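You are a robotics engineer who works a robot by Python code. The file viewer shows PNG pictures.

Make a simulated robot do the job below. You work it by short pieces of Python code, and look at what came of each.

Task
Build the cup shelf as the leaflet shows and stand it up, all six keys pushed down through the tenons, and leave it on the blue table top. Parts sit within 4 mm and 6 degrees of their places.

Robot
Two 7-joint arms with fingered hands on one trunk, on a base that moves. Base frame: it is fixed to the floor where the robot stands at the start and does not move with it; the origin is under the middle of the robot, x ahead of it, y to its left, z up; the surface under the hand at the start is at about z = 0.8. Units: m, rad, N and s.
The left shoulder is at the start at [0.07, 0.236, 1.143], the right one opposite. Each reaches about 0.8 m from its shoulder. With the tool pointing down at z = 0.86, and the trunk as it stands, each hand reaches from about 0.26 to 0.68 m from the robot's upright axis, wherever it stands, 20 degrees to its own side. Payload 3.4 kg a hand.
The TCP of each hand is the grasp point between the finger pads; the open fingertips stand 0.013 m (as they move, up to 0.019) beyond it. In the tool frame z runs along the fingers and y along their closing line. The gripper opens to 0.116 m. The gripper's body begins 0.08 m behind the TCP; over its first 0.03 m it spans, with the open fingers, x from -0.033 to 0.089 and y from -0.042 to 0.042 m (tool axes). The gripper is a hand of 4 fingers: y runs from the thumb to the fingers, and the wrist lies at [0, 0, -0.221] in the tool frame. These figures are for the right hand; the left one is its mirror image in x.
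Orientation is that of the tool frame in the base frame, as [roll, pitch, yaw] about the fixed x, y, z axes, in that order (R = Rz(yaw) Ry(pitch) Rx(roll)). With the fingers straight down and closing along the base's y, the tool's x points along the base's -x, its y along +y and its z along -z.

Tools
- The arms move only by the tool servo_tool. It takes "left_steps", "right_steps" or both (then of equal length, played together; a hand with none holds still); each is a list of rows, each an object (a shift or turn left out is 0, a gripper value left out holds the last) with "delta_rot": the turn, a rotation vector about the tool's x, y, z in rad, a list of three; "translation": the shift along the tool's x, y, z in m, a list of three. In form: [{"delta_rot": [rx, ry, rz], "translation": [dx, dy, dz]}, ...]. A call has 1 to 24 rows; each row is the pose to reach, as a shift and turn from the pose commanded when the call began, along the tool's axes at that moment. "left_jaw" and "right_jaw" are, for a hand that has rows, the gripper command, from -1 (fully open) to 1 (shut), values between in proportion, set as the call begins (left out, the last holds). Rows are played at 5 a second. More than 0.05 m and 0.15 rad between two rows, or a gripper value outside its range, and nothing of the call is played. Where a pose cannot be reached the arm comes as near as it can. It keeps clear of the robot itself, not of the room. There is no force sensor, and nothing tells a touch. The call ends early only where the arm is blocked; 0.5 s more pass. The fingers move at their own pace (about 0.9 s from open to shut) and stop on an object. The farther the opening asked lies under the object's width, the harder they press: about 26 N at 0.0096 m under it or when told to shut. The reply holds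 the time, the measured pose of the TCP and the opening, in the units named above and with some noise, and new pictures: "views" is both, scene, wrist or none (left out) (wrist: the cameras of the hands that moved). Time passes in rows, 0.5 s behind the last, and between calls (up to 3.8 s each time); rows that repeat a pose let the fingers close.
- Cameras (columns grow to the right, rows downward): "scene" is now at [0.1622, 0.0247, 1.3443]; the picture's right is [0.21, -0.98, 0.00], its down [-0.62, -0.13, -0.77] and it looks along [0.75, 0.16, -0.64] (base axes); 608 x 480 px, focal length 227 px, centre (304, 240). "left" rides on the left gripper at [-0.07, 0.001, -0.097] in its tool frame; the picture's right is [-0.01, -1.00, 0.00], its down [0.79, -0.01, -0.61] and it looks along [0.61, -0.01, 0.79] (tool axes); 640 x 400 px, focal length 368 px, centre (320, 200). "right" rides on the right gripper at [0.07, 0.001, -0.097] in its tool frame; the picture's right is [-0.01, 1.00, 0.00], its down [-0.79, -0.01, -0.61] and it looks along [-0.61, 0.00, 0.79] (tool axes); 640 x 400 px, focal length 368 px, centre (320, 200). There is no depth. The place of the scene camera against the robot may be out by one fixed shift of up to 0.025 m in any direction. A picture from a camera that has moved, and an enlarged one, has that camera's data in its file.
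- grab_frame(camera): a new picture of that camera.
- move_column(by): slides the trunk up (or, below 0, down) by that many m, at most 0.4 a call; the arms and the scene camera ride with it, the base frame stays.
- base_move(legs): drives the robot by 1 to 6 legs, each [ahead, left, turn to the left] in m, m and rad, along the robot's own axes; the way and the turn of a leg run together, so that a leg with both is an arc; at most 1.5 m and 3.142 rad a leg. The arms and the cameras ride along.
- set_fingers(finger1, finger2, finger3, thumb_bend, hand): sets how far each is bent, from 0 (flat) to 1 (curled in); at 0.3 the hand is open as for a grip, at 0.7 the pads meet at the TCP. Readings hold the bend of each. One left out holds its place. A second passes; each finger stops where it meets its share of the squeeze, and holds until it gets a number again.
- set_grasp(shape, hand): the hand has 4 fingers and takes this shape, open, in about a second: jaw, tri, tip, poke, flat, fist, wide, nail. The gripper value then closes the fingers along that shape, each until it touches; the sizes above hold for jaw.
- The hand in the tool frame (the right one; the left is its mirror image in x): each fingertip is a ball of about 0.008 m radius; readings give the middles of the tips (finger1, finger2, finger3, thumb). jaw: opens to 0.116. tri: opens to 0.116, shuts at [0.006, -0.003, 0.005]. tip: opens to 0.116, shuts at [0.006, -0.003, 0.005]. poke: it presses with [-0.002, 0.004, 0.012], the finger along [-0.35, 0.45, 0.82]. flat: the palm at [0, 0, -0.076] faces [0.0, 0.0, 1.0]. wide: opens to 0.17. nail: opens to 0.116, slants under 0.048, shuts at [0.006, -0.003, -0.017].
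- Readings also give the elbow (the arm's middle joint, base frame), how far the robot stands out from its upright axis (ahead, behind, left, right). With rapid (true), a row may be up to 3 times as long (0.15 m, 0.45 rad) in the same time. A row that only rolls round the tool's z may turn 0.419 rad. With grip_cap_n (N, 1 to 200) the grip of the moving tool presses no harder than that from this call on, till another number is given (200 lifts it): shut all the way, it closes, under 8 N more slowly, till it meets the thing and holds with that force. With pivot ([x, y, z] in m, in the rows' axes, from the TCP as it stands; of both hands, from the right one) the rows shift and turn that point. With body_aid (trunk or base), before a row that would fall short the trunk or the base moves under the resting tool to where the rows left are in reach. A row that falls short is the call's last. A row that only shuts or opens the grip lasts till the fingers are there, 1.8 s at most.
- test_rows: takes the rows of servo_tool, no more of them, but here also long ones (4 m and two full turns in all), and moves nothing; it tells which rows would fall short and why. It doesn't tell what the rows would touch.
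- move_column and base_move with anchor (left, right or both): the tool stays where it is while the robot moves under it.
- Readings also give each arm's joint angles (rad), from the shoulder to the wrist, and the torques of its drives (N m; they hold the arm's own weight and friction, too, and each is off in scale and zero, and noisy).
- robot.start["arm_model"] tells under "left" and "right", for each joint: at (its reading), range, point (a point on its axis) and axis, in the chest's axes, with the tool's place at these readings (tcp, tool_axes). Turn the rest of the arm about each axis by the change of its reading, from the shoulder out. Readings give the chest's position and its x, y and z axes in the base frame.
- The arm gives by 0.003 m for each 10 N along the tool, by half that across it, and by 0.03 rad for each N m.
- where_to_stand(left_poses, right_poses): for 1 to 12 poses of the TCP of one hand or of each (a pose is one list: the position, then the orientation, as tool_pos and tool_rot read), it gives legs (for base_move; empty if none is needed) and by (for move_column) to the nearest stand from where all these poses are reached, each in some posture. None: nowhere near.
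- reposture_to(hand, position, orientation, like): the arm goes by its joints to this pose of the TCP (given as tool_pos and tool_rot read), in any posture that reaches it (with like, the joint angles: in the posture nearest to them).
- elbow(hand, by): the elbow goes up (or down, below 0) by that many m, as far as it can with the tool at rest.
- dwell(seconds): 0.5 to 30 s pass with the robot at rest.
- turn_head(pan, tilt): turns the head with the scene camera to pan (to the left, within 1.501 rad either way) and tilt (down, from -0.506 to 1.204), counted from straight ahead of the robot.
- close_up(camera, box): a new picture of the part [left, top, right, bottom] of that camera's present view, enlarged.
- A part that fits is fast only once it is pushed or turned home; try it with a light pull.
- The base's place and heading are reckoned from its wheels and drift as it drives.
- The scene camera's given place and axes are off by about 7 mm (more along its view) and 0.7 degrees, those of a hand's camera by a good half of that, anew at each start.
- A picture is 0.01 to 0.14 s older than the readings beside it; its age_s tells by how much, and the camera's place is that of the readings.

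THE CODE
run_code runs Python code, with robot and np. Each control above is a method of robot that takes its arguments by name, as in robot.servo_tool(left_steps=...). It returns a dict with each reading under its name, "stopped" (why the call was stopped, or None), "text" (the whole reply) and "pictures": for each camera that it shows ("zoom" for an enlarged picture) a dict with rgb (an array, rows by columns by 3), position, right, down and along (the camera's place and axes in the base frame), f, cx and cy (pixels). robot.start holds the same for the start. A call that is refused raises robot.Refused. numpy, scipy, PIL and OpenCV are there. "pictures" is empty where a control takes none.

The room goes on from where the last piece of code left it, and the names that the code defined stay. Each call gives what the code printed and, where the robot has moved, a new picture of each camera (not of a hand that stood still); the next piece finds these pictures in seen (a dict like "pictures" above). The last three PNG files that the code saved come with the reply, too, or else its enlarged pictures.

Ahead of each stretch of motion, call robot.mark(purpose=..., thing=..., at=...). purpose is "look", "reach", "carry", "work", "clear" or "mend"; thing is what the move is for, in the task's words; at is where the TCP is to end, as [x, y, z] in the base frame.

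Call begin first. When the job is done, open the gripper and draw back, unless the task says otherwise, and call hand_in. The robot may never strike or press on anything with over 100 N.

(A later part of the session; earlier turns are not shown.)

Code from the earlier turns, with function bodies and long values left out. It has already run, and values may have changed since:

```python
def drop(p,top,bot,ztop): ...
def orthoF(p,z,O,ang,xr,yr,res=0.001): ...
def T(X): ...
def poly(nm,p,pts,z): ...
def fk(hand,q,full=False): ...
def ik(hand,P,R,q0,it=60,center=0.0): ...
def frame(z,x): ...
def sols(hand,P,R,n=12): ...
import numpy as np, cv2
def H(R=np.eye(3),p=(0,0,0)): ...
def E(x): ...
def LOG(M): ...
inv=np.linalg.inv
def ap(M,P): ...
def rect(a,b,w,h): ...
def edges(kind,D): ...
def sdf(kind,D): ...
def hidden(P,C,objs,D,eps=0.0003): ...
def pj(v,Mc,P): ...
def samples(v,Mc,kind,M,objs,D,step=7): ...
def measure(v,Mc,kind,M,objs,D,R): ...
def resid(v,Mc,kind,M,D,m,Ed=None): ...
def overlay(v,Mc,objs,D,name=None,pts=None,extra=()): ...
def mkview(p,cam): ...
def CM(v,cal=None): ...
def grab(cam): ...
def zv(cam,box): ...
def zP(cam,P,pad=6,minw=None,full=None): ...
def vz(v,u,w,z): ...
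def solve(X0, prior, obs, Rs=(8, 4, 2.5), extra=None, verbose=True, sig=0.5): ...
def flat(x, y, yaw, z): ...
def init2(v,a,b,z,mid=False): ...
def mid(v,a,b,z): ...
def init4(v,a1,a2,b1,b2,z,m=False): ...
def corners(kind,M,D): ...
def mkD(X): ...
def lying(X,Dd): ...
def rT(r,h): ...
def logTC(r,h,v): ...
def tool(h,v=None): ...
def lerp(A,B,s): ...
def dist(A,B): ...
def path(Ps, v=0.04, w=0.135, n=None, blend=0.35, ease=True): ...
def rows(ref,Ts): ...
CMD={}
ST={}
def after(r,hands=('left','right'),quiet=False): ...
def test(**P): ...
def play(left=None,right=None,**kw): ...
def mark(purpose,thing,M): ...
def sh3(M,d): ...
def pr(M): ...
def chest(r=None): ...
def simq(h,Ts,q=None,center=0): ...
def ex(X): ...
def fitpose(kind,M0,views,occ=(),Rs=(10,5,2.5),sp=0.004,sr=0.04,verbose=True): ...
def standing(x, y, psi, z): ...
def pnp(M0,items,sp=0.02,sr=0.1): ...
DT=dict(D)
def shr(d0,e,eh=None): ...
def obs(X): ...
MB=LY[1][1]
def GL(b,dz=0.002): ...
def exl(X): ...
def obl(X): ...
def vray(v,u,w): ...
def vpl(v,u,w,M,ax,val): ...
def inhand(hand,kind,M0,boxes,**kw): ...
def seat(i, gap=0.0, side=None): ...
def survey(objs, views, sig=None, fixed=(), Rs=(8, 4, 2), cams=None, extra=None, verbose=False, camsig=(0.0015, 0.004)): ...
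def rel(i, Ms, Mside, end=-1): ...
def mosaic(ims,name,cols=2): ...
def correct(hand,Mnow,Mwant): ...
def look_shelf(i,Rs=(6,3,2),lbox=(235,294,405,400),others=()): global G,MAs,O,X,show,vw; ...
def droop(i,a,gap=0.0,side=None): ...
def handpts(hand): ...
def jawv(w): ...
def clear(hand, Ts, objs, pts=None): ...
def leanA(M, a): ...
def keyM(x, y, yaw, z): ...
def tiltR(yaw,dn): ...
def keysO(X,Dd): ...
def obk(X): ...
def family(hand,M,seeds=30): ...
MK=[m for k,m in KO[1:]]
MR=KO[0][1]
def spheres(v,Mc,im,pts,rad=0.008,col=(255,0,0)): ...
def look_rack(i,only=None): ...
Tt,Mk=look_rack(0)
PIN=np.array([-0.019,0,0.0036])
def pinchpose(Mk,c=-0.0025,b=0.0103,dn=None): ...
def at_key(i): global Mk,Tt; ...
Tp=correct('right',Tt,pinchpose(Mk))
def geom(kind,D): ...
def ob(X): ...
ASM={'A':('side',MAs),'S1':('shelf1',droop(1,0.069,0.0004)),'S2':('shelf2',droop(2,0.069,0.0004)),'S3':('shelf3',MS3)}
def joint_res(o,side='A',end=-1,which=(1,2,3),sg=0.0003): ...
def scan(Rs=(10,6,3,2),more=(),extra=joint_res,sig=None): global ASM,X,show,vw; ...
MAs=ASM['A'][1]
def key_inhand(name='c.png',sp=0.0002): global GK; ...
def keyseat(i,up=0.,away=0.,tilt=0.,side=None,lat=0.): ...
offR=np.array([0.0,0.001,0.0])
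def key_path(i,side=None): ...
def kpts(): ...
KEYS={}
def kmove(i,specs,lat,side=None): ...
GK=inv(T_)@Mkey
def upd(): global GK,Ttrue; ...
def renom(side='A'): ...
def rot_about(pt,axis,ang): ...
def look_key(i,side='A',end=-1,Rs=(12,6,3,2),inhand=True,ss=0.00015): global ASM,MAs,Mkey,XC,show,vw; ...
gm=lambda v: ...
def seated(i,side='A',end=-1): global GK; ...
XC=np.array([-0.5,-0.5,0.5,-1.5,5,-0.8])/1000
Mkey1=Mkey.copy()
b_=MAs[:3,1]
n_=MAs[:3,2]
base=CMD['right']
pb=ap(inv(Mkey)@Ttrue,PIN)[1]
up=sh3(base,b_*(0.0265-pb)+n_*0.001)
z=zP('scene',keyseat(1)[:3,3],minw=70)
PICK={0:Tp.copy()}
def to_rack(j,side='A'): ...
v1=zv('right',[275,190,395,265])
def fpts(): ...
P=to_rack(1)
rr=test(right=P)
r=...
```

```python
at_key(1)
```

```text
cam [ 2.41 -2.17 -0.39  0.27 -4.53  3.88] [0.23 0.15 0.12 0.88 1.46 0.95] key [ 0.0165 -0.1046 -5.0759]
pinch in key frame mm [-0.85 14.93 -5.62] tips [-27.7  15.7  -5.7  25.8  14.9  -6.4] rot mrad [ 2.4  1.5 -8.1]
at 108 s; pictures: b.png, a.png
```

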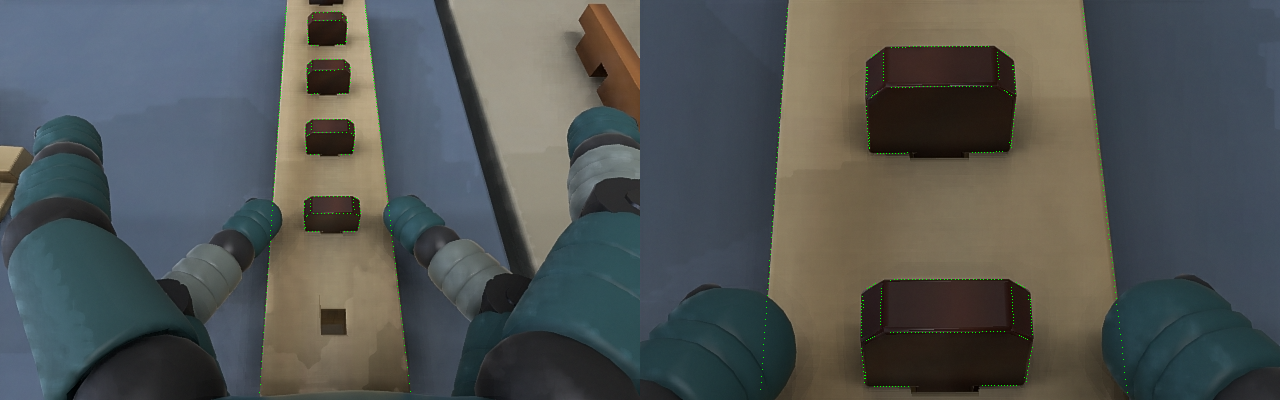

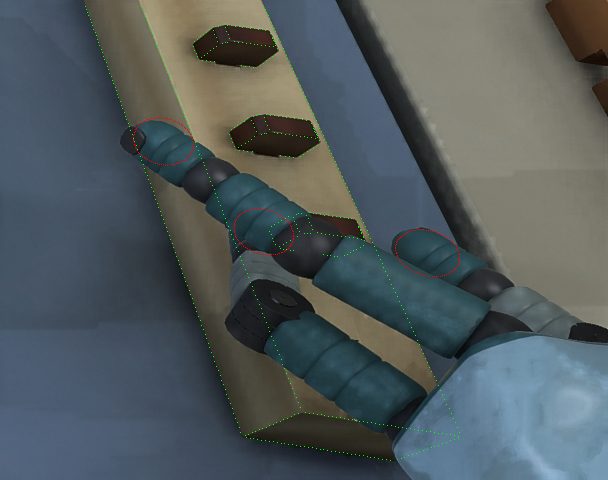

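```python
def pinch(j):
    global GK
    Tp=correct('right',Tt,pinchpose(Mk));PICK[j]=Tp.copy();r=play(right=[lerp(CMD['right'],Tp,0.65),Tp])
    r=robot.set_fingers(hand='right',finger2=0.72,finger3=0.72); after(r,('right',)); print(r['right_fingertips'])
pinch(1)
```

```text
right pos [ 0.6433 -0.394   0.8586] err mm [ 2.07 -0.98  0.55] mrad [-1.1 -5.   3. ] open 0.1443 q [-0.602, 0.143, 0.588, 2.248, -2.199, 0.663, -2.117]
t 109.5 chest [0.2015, 0.0746, 1.1432]
right pos [ 0.6429 -0.3938  0.8586] err mm [ 1.72 -0.79  0.54] mrad [-1.3 -5.   3.2] open 0.1443 q [-0.604, 0.143, 0.586, 2.248, -2.199, 0.663, -2.119]
t 110.4 chest [0.2014, 0.0746, 1.1432]
[[0.0192, 0.0796, -0.0023], [-0.0186, 0.017, 0.0062], [-0.0183, -0.0162, 0.0058], [0.0191, -0.0796, -0.0018]]
at 110 s; pictures: scene, right
```

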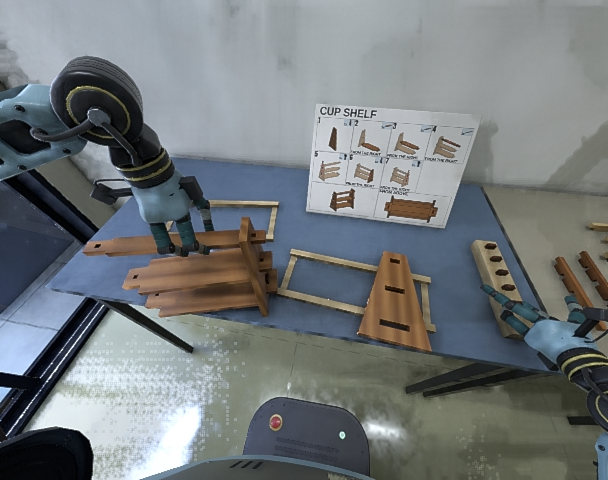

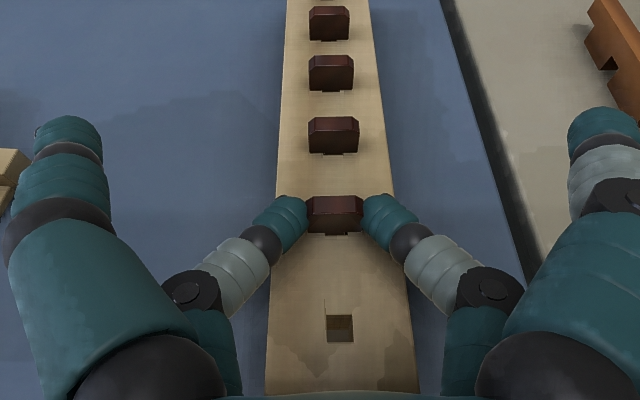

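```python
renom();scan();MAs=ASM['A'][1]
at_key(1);GK=inv(Tt)@Mk
```

```text
A [-0.42 -0.12  1.31 -3.76 -2.58 -2.36] sd [0.12 0.22 0.06 0.38 0.82 0.7 ]
  S1 [-0.21 -1.22 -0.7  -2.09 -0.42 -1.36] sd [0.09 0.07 0.18 0.91 1.7  0.51]
  S2 [ 0.41 -0.89 -0.62 -4.33  3.14 -2.39] sd [0.1  0.07 0.14 0.66 0.83 0.46]
  S3 [ 0.65 -0.64 -0.52 -5.57  7.04 -5.2 ] sd [0.14 0.07 0.17 0.9  1.97 0.82]
tip across/gap/up mm [ -0.   -39.46   1.96] pitch(+far end up)/roll/yaw mrad [-67.3  -2.9   1.2]
tip across/gap/up mm [  0.25 -39.42   2.36] pitch(+far end up)/roll/yaw mrad [-69.6   0.6   0. ]
tip across/gap/up mm [  0.29 -39.67  -0.81] pitch(+far end up)/roll/yaw mrad [27.6 24.2 -1. ]
[[ 0.9694 -0.0094  0.2451  0.6091]
 [ 0.2453  0.0314 -0.9689  0.1656]
 [ 0.0014  0.9995  0.0328  0.7984]
 [ 0.      0.      0.      1.    ]]
cam [  2.04  -1.2    1.18   1.78 -10.56   4.29] [0.21 0.15 0.12 0.89 1.34 0.85] key [0.8481 0.2657 9.4734]
pinch in key frame mm [ 0.09  9.61 -2.55] tips [-16.9   9.5  -1.5  16.3  10.   -1.3] rot mrad [-13.    0.4   8.8]
at 110 s; pictures: b.png, a.png
```

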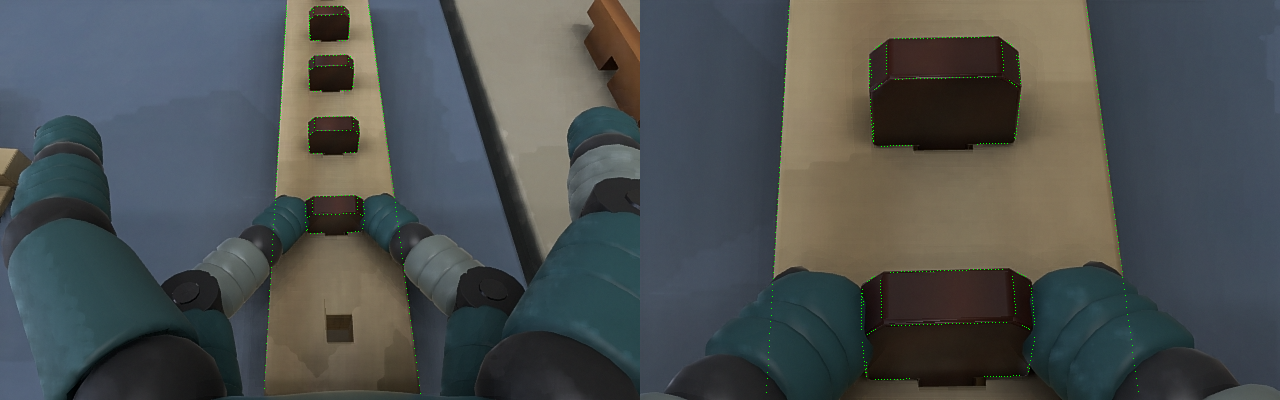

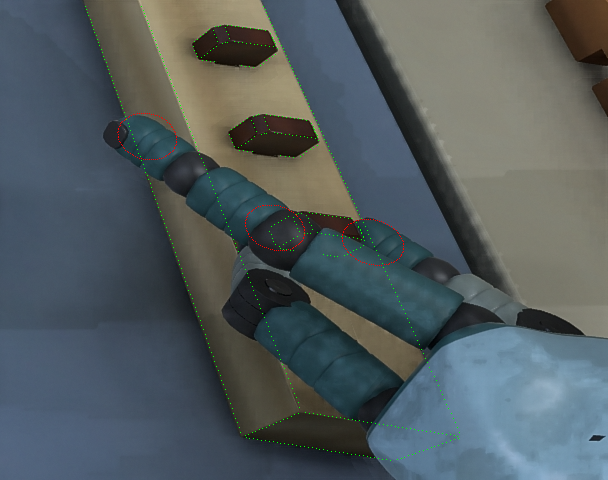

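```python
def need_tilt():
    tips=np.array(ST['r']['right_fingertips'])[1:3]-[0,0,0.0014];p=ap(inv(GK),tips).mean(0)
    return float((0.0109-0.0043+p[2])/(0.024+p[1]))
def key_path(i,tilt,side='A'):
    Sd=ASM[side][1];Tpre=sh3(keyseat(i,0.029,0.003,tilt,Sd)@inv(GK),-offR)
    k1=sh3(CMD['right'],(0,0,0.043))
    k3=sh3(Tpre,Sd[:3,2]*0.05+np.array([0,0,0.004]))
    k2=lerp(k1,k3,0.5);k2[:3,3]=[max(0.63,k2[0,3]-0.02),-0.16,max(0.93,k2[2,3])]
    return path([CMD['right'],k1,k2,k3,Tpre],v=[0.013,0.043,0.043,0.017],w=0.14,blend=0.25)
offR=np.array([-0.0005,-0.0005,-0.001])
TILT=need_tilt();print(TILT)
P=key_path(2,TILT);print(len(P));print(np.round([ap(inv(Mk)@M_@GK,[0,-.024,0])*1000 for M_ in P[:6]],1))
print(clear('right',P,[('side',MB),('key',MK[2])]+list(ASM.values()),kpts()))
rr=test(right=P)
if rr['text'].startswith('every'):
    mark('carry','key 2',keyseat(2)@inv(GK)); r=play(right=P)
```

```text
0.1535650711168177
21
[[  1.1 -17.3  -3.9]
 [  1.1  -4.7  -3.9]
 [  1.1   7.8  -3.9]
 [ 10.8  18.6  -4.1]
 [ 40.2  26.   -4.9]
 [ 75.2  32.5  -5.9]]
[[111 118 125 124 112  98  77  57  52  58  65  71  77  92 119 145 156 164 169 175 178]
 [ 34  36  36  36  47  64  90 106 128 156 179 205 236 273 313 356 393 415 430 445 451]
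 [471 471 472 462 430 394 360 327 296 265 235 205 174 145 116  88  61  40  24  10   3]
 [447 448 450 441 411 378 346 317 291 266 243 221 201 169 139 114 100  94  90  89  89]
 [449 448 448 437 406 370 337 305 275 247 219 191 165 141 114  78  42  19   7   5   5]
 [467 464 461 449 417 381 347 315 284 255 226 197 168 142 116  82  48  28  21  22  22]]
every row is in reach
right fingertips at the last pose, as now bent (base frame): [[0.604, 0.371, 1.001], [0.553, 0.338, 0.962], [0.524, 0.32, 0.962], [0.468, 0.289, 1.001]]
right pos [0.6115 0.1525 0.9807] err mm [-1.63  1.16 -1.33] mrad [ -2.3 -10.2   3.1] open 0.1443 q [0.534, 0.124, -0.625, 1.721, -1.62, 1.271, -2.508]
t 115.0 chest [0.2019, 0.0775, 1.1432]
at 115 s; pictures: scene, right
```

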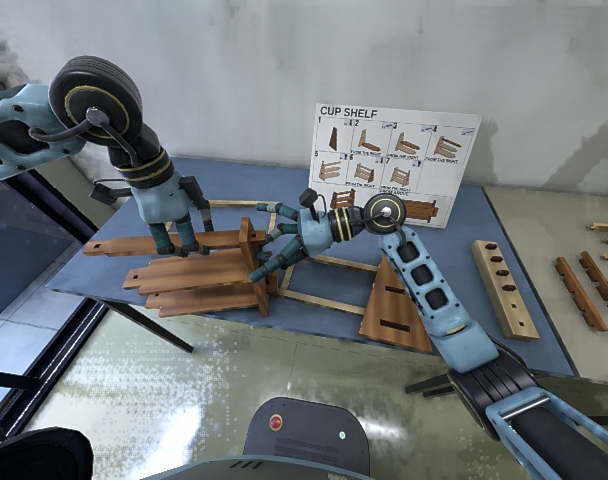

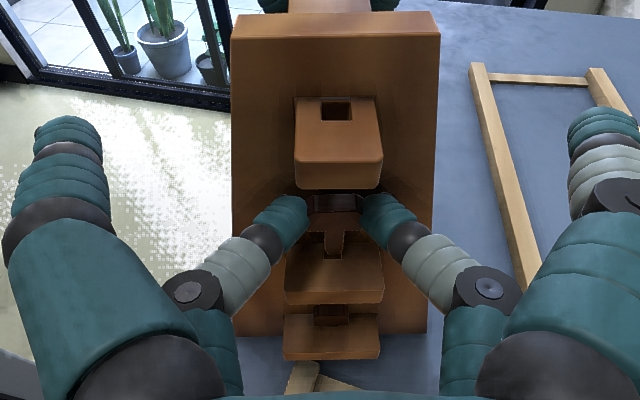

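```python
XC=np.array([-0.2,-1,0.8,-2,4,0])/1000;hole=look_key(2)
```

```text
W [-0.12  0.64  0.34 -2.24 -3.92  1.82]
  s [ 0.07  0.13 -0.24  0.8   1.31  3.79]
  c [ 0.4  -0.82  0.38 -1.84  0.71 -1.09]
  k [ 0.03 -0.11  0.68 10.31 11.07  6.68]
tip lat/up/toward wall [-0.54  4.08 -0.25] head [-0.51 27.85 -3.57] rot [-139.   19.   -2.] hole outer edge [-0.37  0.15 -4.13]
pinch in key [ 0.2  9.7 -3.3] tips from wall [11.3 12.2 11.4  9.7]
at 115 s; pictures: a.png, b.png
```

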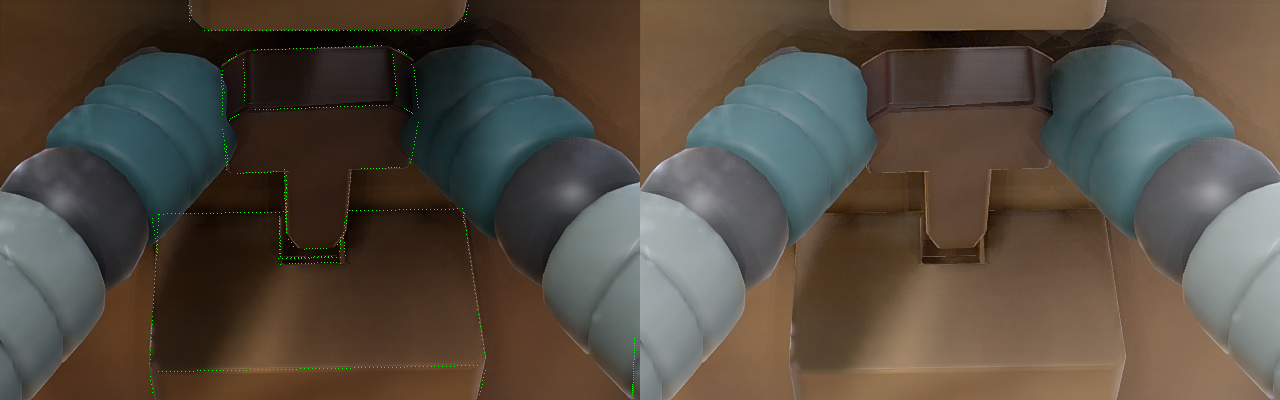

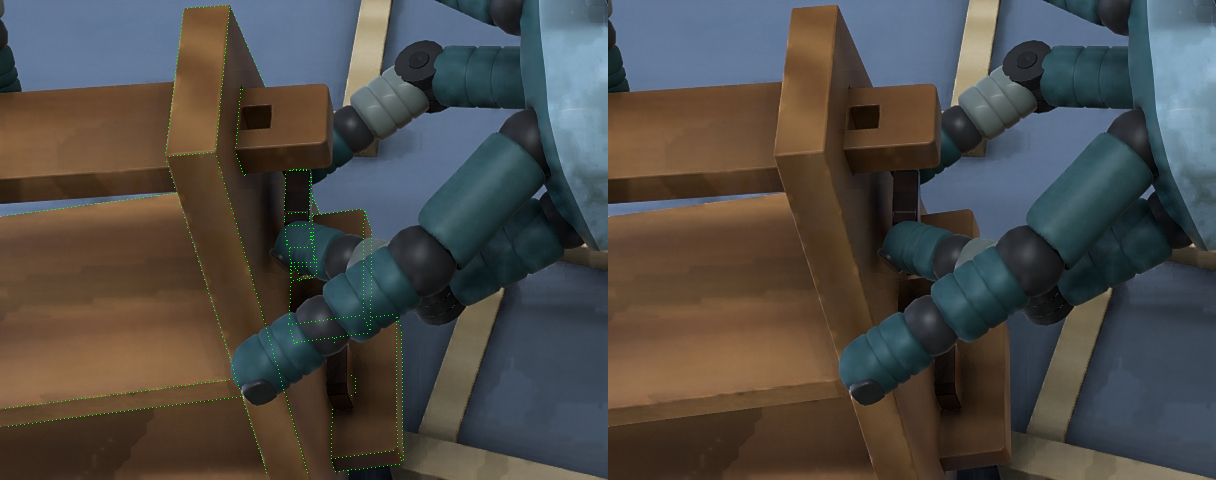

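```python
def enter(i,side='A',depth=0.008,toward=0.0003):
    Sd=ASM[side][1];Ks=keyseat(i,side=Sd);t=ap(inv(Ks)@Mkey,[0,-0.024,0]);base=CMD['right']
    d=np.array([hole[0]-t[0],0,toward-t[2]]);tot=t[1]-hole[1]+depth;n=int(np.ceil(tot/0.0028))
    P=[sh3(base,Ks[:3,:3]@(d+np.array([0,-tot*k/n,0]))) for k in range(1,n+1)]
    return play(right=P)
mark('work','key 2',keyseat(2)@inv(GK)); r=enter(2)
```

```text
right pos [0.6132 0.1514 0.9695] err mm [ 0.22 -0.01 -0.5 ] mrad [-0.5 -9.4  3. ] open 0.1443 q [0.518, 0.127, -0.63, 1.705, -1.618, 1.26, -2.539]
t 116.6 chest [0.2018, 0.0774, 1.1432]
at 117 s; pictures: scene, right
```

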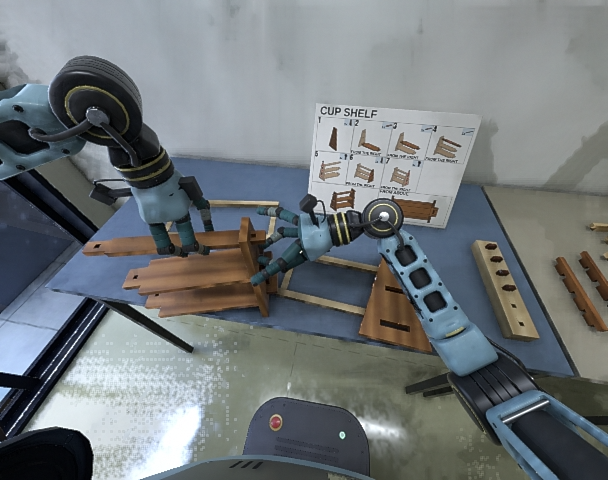

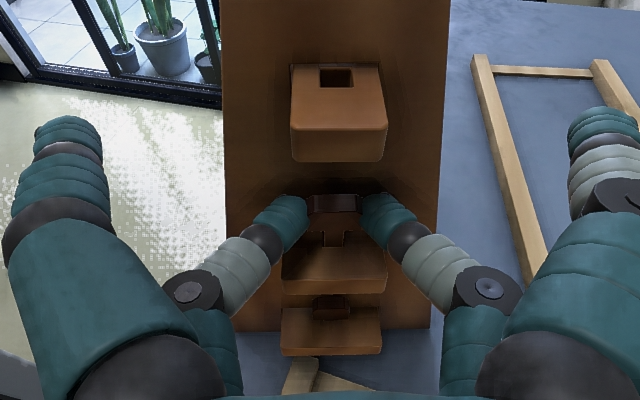

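```python
hole=look_key(2)
```

```text
W [-0.05  0.1   0.05 -0.09 -0.07  0.53]
  s [ 0.07 -0.01 -0.16 -0.29  0.57 -0.18]
  c [-0.94 -1.89  1.38 -1.45  1.27 -3.18]
  k [  0.08   0.04   0.    -8.69 -12.17   3.02]
tip lat/up/toward wall [-0.64 -7.14  0.56] head [-0.67 16.59 -3.02] rot [-150.    9.    1.] hole outer edge [-0.44 -0.   -4.15]
pinch in key [ 0.1  9.7 -3.2] tips from wall [10.8 11.7 10.9  9.3]
at 117 s; pictures: a.png, b.png
```

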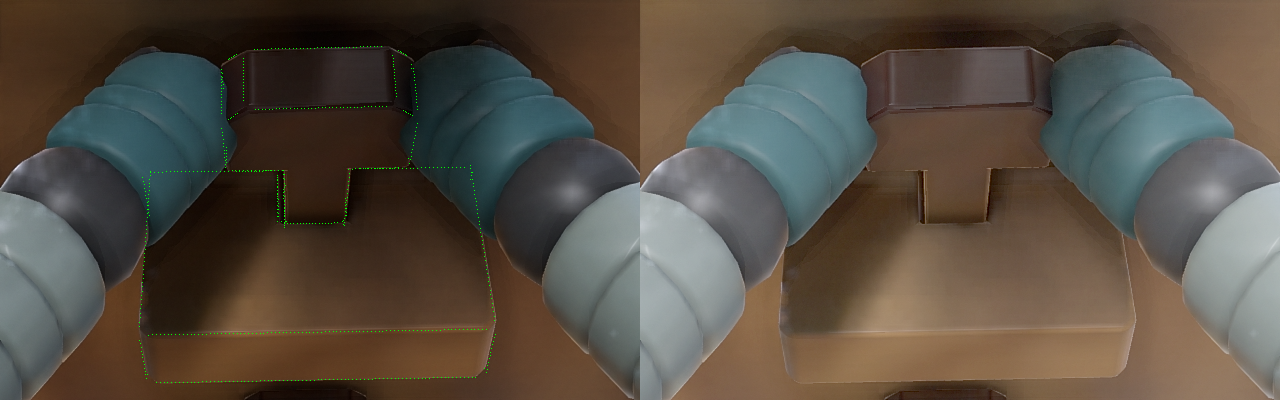

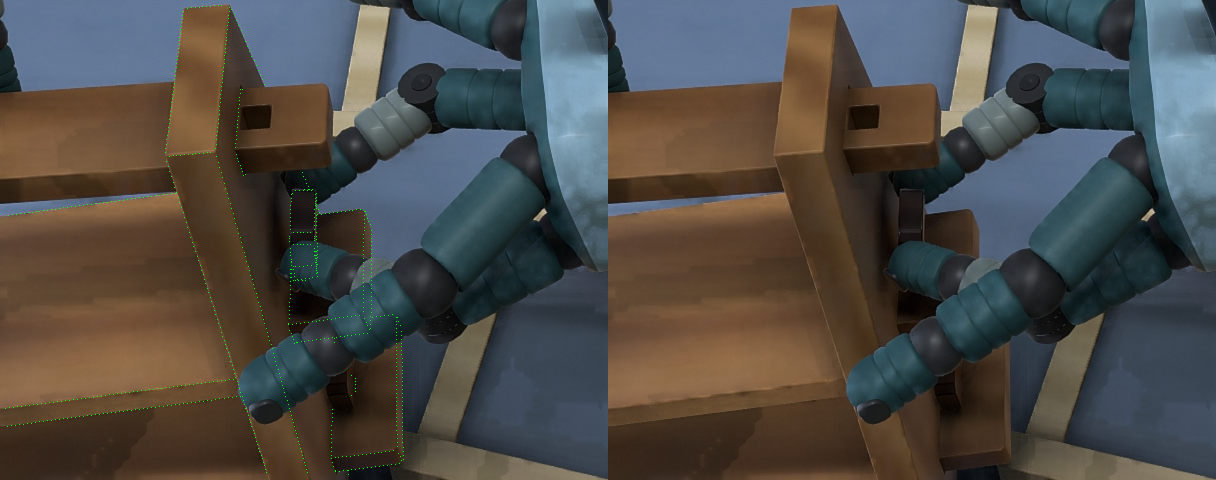

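```python
def fingers(b,quiet=True):
    r=robot.set_fingers(hand='right',finger2=b,finger3=b); after(r,('right',),quiet=quiet); print(r['right_fingertips'][1:3]); return r
fingers(0.575); seated(2)
```

```text
[[-0.0192, 0.0275, 0.0055], [-0.0197, -0.0264, 0.0044]]
  W [ 0.05 -0.16 -0.   -0.09  0.54 -0.57]
  s [-0.02 -0.14  0.21  1.4  -0.12  1.44]
  c [-0.77 -2.09  1.85 -3.24  0.81 -0.88]
  k [-0.6   0.91 -0.26 19.34 17.39 12.72]
tip lat/up/toward wall [ -0.19 -23.33  -0.59] head [-0.53  0.66 -0.08] rot [21. 15. 14.] hole outer edge [-0.44  0.21 -4.28]
pinch in key [ 0.2 24.9 -7.9] tips from wall [10.7 11.6 12.3  8.9]
key in shelf [ 0.11 -0.34  0.74]
at 117 s; pictures: scene, a.png, b.png
```

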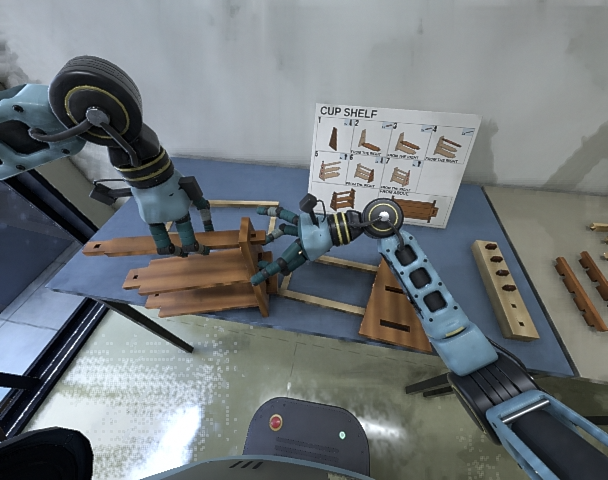

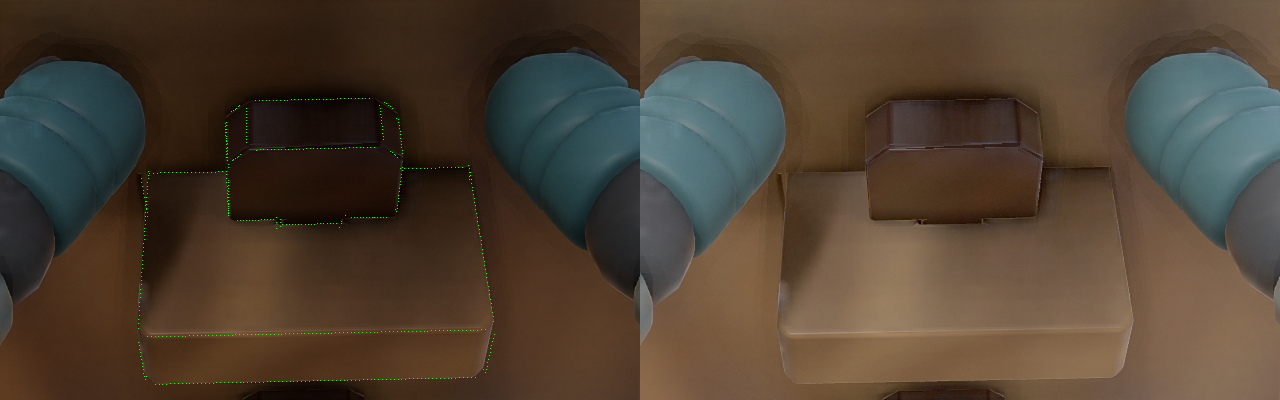

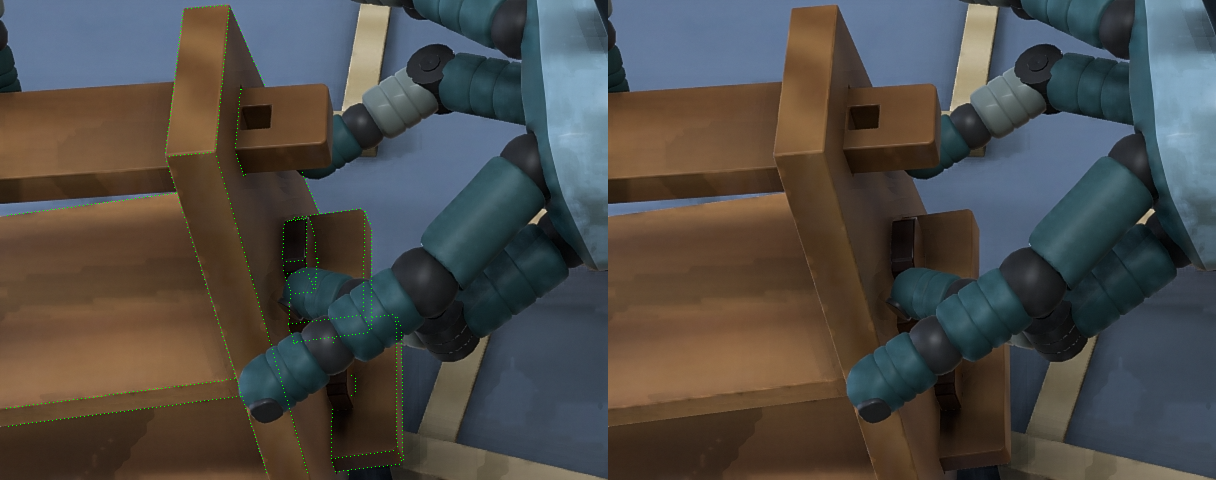

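```python
def press_and_go(i,j,side='A',name=None):
    global P
    KEYS[side+str(i)]=Mkey.copy()
    Sd=ASM[side][1];b_=Sd[:3,1];n_=Sd[:3,2];pb=ap(inv(Mkey)@Ttrue,PIN)[1];base=CMD['right']
    if pb<0.0245: r=play(right=[sh3(base,b_*(0.026-pb))]);base=CMD['right'];pb=0.026
    fingers(0.69)
    d=pb-0.020;r=play(right=[sh3(base,-b_*d*0.6+n_*0.0003),sh3(base,-b_*d+n_*0.0003)])
    if j is None: return
    Tf=sh3(PICK[j-1],MK[j][:3,3]-MK[j-1][:3,3]+np.array([-0.003,0,0.020]))
    k0=sh3(base,b_*0.002+n_*0.003);k1=sh3(base,n_*0.05+np.array([0,0,0.003]));k3=sh3(Tf,(-0.02,0.02,0.025))
    k2=lerp(k1,k3,0.5);k2[:3,3]=[0.63+0.012*j,-0.17,max(0.93,k2[2,3])]
    P=path([CMD['right'],k0,k1,k2,k3,Tf],v=[0.008,0.025,0.043,0.043,0.018],w=0.14)
    print(len(P));print(clear('right',P,[('side',MB),('krack',MR)]+[('key',m) for m in MK[j:j+2]],fpts()))
    rr=test(right=P)
    if rr['text'].startswith('every'):
        mark('reach','key %d'%(j+1),P[-1]); r=play(right=P); fingers(0.575)
press_and_go(2,2)
```

```text
[[-0.0193, 0.0115, 0.0048], [-0.0185, -0.0111, 0.0041]]
right pos [0.6127 0.1514 0.9674] err mm [-0.41  0.39  2.21] mrad [  4.  -11.4   2.3] open 0.1443 q [0.513, 0.129, -0.628, 1.696, -1.611, 1.258, -2.555]
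t 119.3 chest [0.2015, 0.0765, 1.1437]
20
[[167 162 153 141 131 115  98  89  83  78  73  69  65  72  88 104 113 116 115 115]
 [428 416 395 366 332 291 250 213 180 152 130 113  92  77  63  47  41  32  21  16]
 [446 433 410 382 341 298 257 219 187 162 144 116  95  81  64  41  32  21  12  14]
 [455 442 420 388 343 302 263 228 200 179 154 131 116  97  83  69  65  57  45  41]]
every row is in reach
right fingertips at the last pose, as now bent (base frame): [[0.795, -0.244, 0.897], [0.767, -0.181, 0.859], [0.761, -0.162, 0.859], [0.748, -0.092, 0.896]]
right pos [ 0.6799 -0.3939  0.8774] err mm [ 1.61 -0.98 -0.59] mrad [ 0.4 -6.7  4.7] open 0.1443 q [-0.483, 0.237, 0.543, 2.218, -2.33, 0.717, -1.95]
t 123.8 chest [0.2011, 0.075, 1.1432]
[[-0.0194, 0.026, 0.0054], [-0.0189, -0.026, 0.0038]]
at 125 s; pictures: scene, right
```

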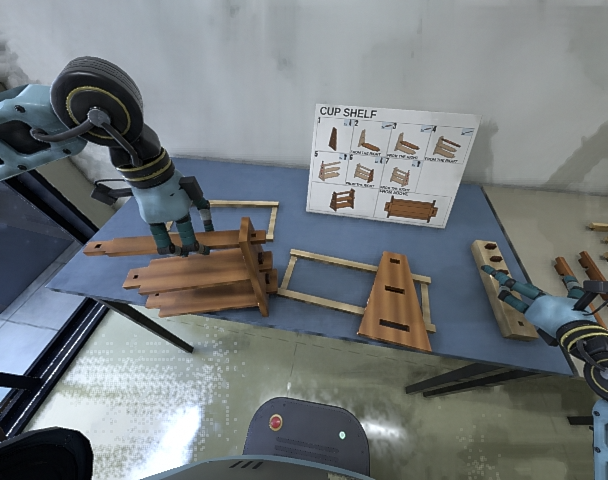

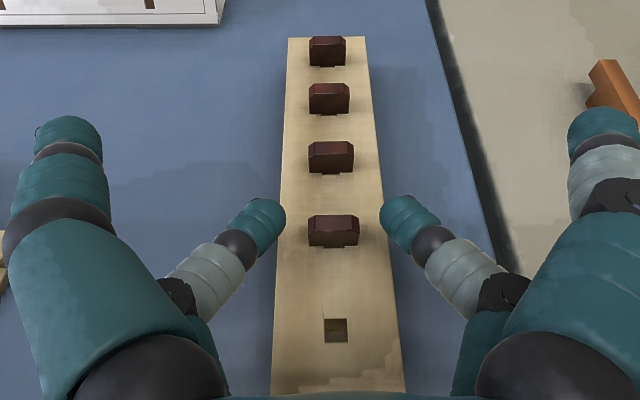

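```python
at_key(2)
```

```text
cam [ 2.   -2.19 -0.2  -0.27 -8.45  4.29] [0.26 0.15 0.13 0.83 1.47 0.9 ] key [-0.0302  0.0231 -4.5521]
pinch in key frame mm [ 0.07 29.92 -5.36] tips [-25.9  29.3  -5.2  26.1  30.5  -6.4] rot mrad [-0.1 -0.6  3.4]
at 125 s; pictures: b.png, a.png
```

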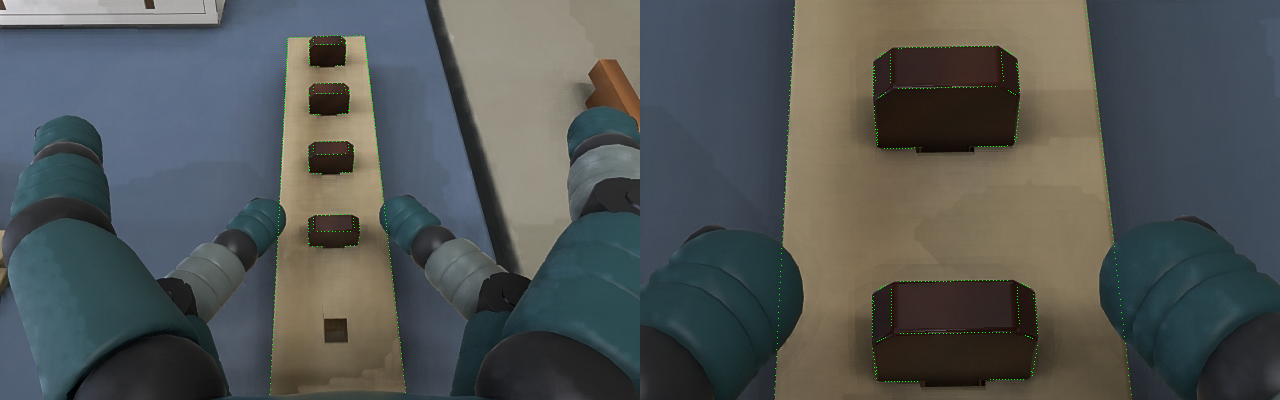

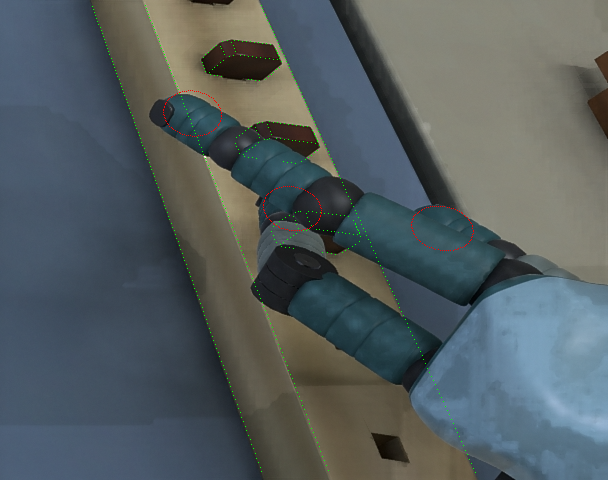

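```python
def pinch(j):
    Tp=correct('right',Tt,pinchpose(Mk));PICK[j]=Tp.copy();r=play(right=[lerp(CMD['right'],Tp,s) for s in(0.35,0.7,0.92,1)])
    fingers(0.72)
pinch(2)
```

```text
right pos [ 0.6822 -0.3938  0.8585] err mm [ 1.12 -0.81  0.12] mrad [ 3.5 -5.   2.8] open 0.1443 q [-0.483, 0.236, 0.511, 2.162, -2.32, 0.66, -1.986]
t 126.0 chest [0.2012, 0.0749, 1.1432]
[[-0.0185, 0.017, 0.0056], [-0.0187, -0.017, 0.0064]]
at 127 s; pictures: scene, right
```

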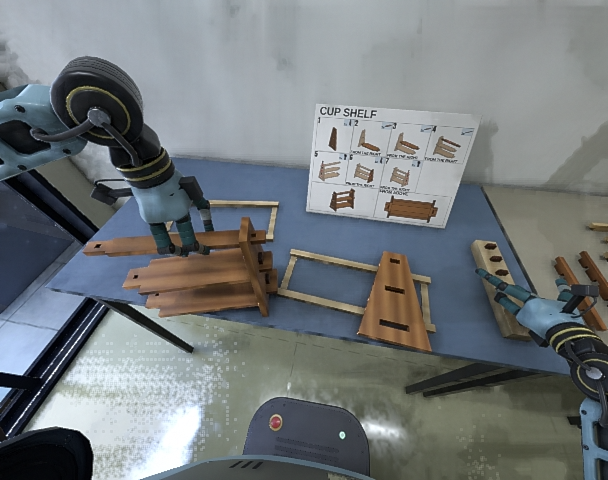

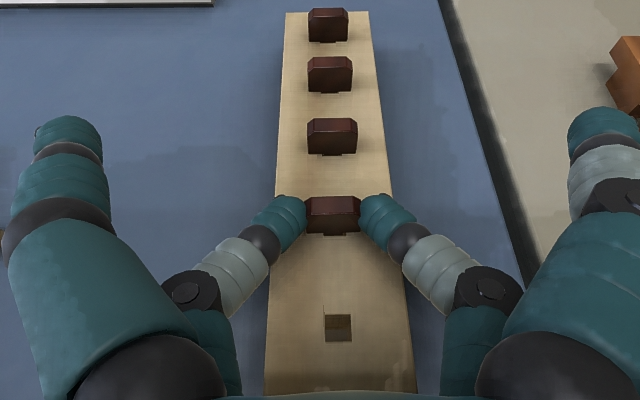

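```python
renom();scan();MAs=ASM['A'][1]
at_key(2);GK=inv(Tt)@Mk;print(need_tilt())
```

```text
A [ 0.1  -0.6   0.11  0.67  0.68 -1.79] sd [0.12 0.22 0.07 0.4  0.88 0.71]
  S1 [-0.38 -0.11 -0.33  4.17 -0.76  4.03] sd [0.09 0.07 0.18 0.9  1.67 0.51]
  S2 [ 0.3  -0.23 -0.46  0.55  2.37  2.3 ] sd [0.1  0.07 0.14 0.68 0.82 0.47]
  S3 [ 0.04 -0.25 -0.44  1.31  2.6   2.57] sd [0.15 0.07 0.17 0.91 1.93 0.83]
tip across/gap/up mm [  0.07 -39.44   1.9 ] pitch(+far end up)/roll/yaw mrad [-65.5  -2.4   3.3]
tip across/gap/up mm [  0.32 -39.47   2.34] pitch(+far end up)/roll/yaw mrad [-69.1   0.7   1.5]
tip across/gap/up mm [  0.24 -39.66  -0.85] pitch(+far end up)/roll/yaw mrad [28.3 25.   1. ]
[[ 0.9701 -0.0098  0.2424  0.6092]
 [ 0.2426  0.0331 -0.9696  0.1651]
 [ 0.0015  0.9994  0.0345  0.7984]
 [ 0.      0.      0.      1.    ]]
cam [ 1.84 -2.24  0.88  2.44 -7.58  3.86] [0.24 0.13 0.14 0.84 1.54 0.95] key [-1.6196  0.5269  6.7193]
pinch in key frame mm [ 2.12 10.76 -2.9 ] tips [-14.9  11.   -2.4  19.1  10.5  -1.3] rot mrad [-11.3   1.4   6.7]
0.13751755525620973
at 127 s; pictures: b.png, a.png
```

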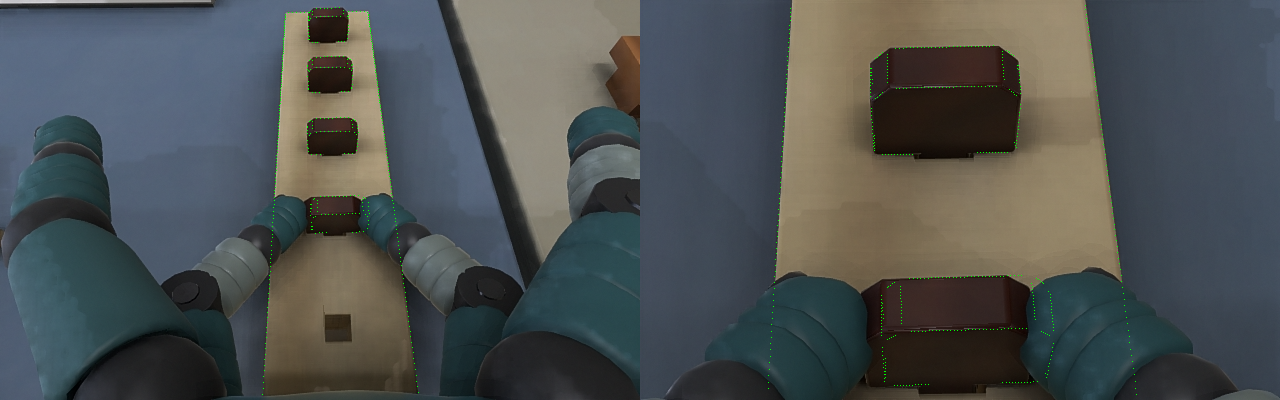

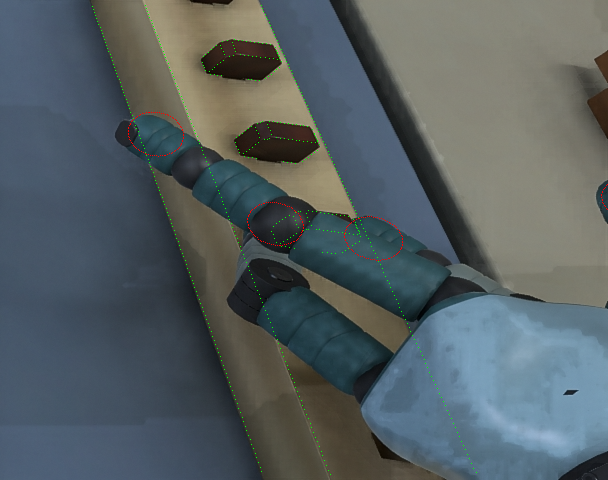

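```python
def centre_key():
    global GK
    p=ap(inv(GK),np.array(ST['r']['right_fingertips'])[1:3]).mean(0);GK=GK@H(p=(p[0],0,0))
centre_key();TILT=need_tilt()
offR=np.array([-0.001,0.0005,-0.001])
P=key_path(3,TILT);print(len(P))
print(clear('right',P,[('side',MB),('key',MK[3])]+list(ASM.values()),kpts()))
rr=test(right=P)
if rr['text'].startswith('every'):
    mark('carry','key 3',keyseat(3)@inv(GK)); r=play(right=P)
```

```text
21
[[108 115 122 123 116 104  88  77  83  95 108 120 133 150 176 207 236 245 248 252 253]
 [ 35  35  35  37  53  78 110 136 160 189 222 248 278 313 352 394 437 460 474 487 493]
 [480 481 481 471 439 401 366 332 299 268 237 206 176 147 121  99  68  43  27  11   4]
 [456 457 459 450 420 387 356 329 305 284 267 253 226 203 185 176 175 175 172 171 171]
 [457 457 456 445 413 376 342 310 281 254 230 208 189 162 132 108  96  92  88  87  87]
 [473 470 468 455 421 383 346 312 281 252 223 195 169 146 115  79  43  21  10   7   7]]
every row is in reach
right fingertips at the last pose, as now bent (base frame): [[0.603, 0.373, 1.084], [0.551, 0.339, 1.045], [0.522, 0.321, 1.045], [0.466, 0.291, 1.084]]
right pos [0.6109 0.1541 1.0659] err mm [-1.77  0.82  0.74] mrad [-0.5 -4.2  5.6] open 0.1443 q [0.747, 0.148, -0.653, 1.782, -1.553, 1.258, -2.276]
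t 131.7 chest [0.2024, 0.0765, 1.1432]
at 132 s; pictures: scene, right
```

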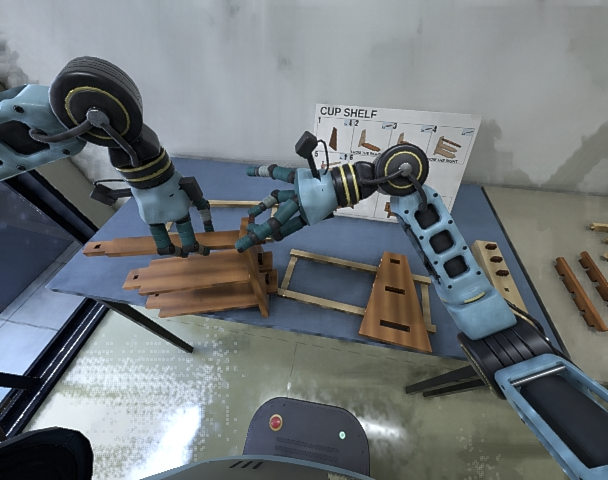

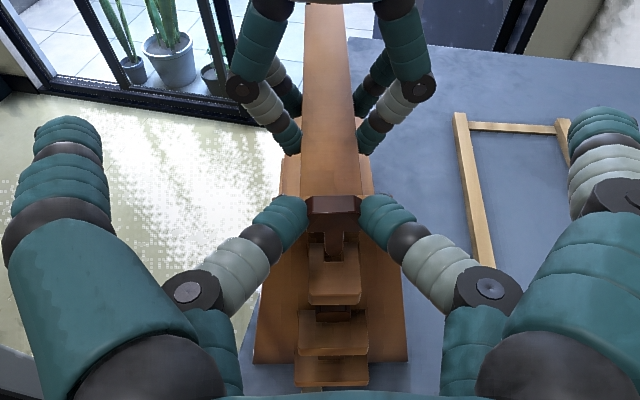

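```python
XC=np.array([-0.2,-1,0.8,-2,2,-1])/1000
ASM['S3']=('shelf3',seat(3,0.0002,MAs)@H(p=(0,-.122,0))@E([0,0,0,0.028,0,0])@H(p=(0,.122,0)))
hole=look_key(3,ss=0.0004)
```

```text
W [-0.53  0.44  0.19 -1.8   1.79 -2.04]
  s [ 0.1  -0.18  0.46  0.26  0.08  0.37]
  c [ 0.49  0.12  1.63  1.83 -1.45 -0.51]
  k [ 0.15 -0.23  0.27 16.84 -8.13 -4.13]
tip lat/up/toward wall [ 0.2   4.85 -1.74] head [ 0.41 28.67 -4.69] rot [-123.   -3.   -9.] hole outer edge [-0.1  -0.81 -5.36]
pinch in key [-0.2 10.9 -3.3] tips from wall [12.1 13.1 13.  10.5]
at 132 s; pictures: a.png, b.png
```

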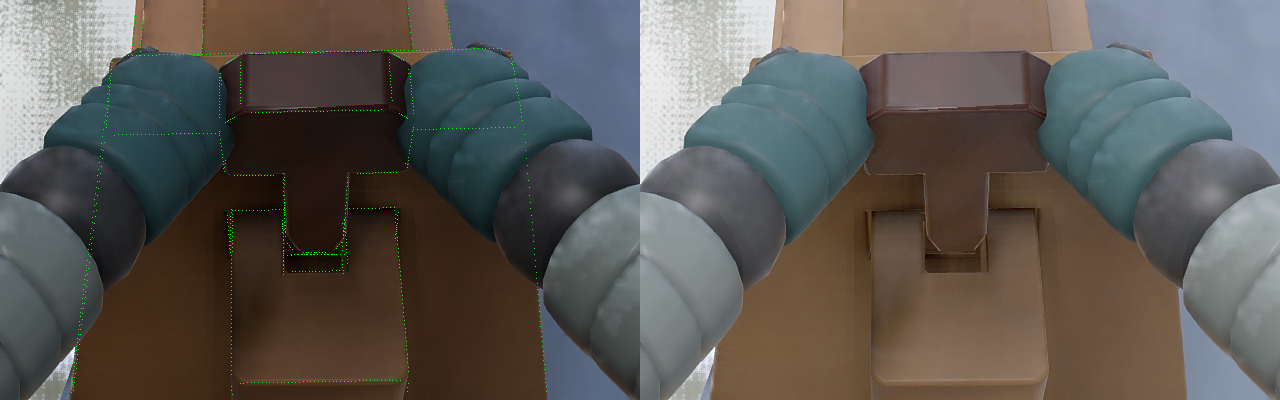

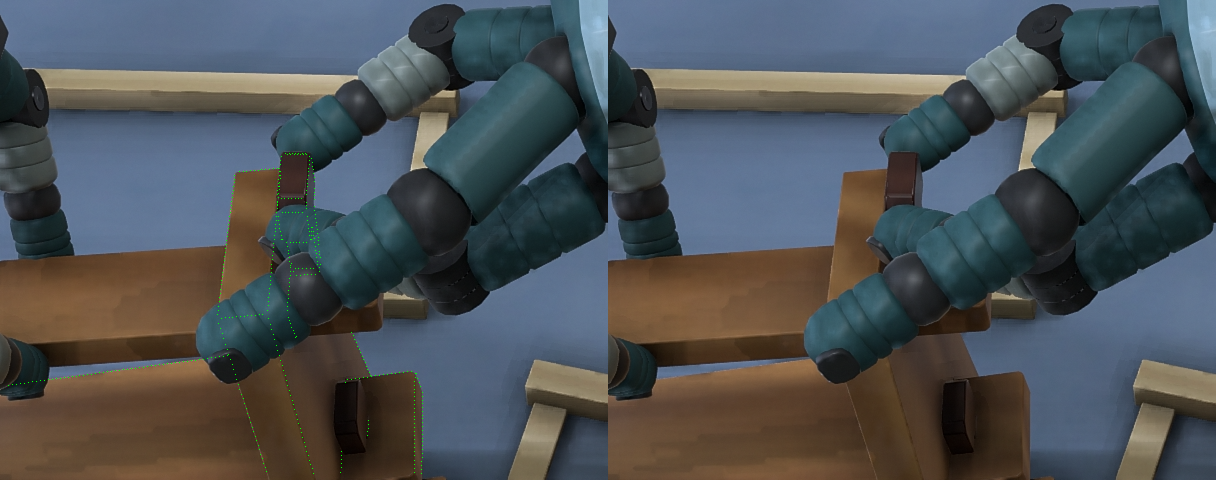

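```python
mark('work','key 3',keyseat(3)@inv(GK)); r=enter(3,toward=-0.0003)
```

```text
right pos [0.6115 0.1548 1.0515] err mm [-1.3   0.59  0.06] mrad [ 1.2 -5.8  4.7] open 0.1443 q [0.719, 0.154, -0.663, 1.777, -1.559, 1.246, -2.309]
t 133.1 chest [0.2023, 0.0765, 1.1432]
at 133 s; pictures: scene, right
```

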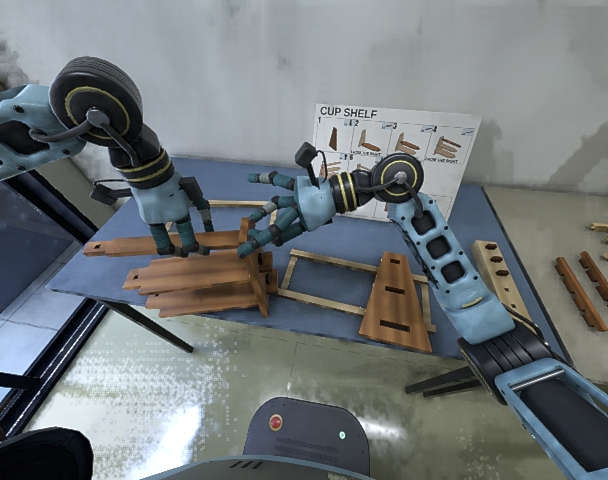

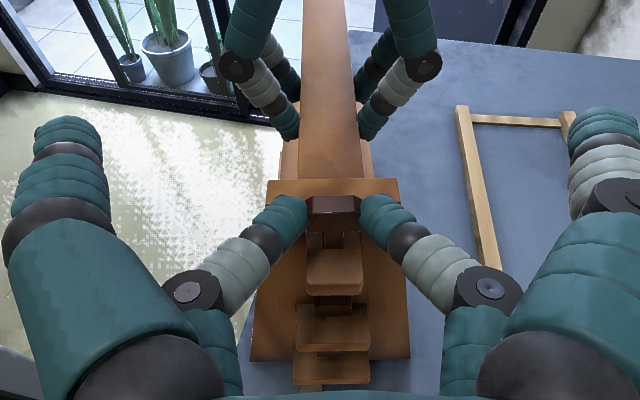

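```python
hole=look_key(3)
```

```text
W [-0.02  0.43  0.15 -0.6  -0.53  2.65]
  s [ 0.06 -0.18 -0.03 -3.97  3.09  0.5 ]
  c [-0.64 -0.92  1.23  0.39 -0.96 -1.52]
  k [ -0.03   0.59   0.01 -26.07   0.14   2.09]
tip lat/up/toward wall [-0.14 -8.4   0.4 ] head [ 0.03 15.33 -3.17] rot [-149.   -3.   -7.] hole outer edge [-0.19 -0.81 -5.51]
pinch in key [-0.1 10.4 -3.1] tips from wall [10.6 11.5 11.4  8.9]
at 133 s; pictures: a.png, b.png
```

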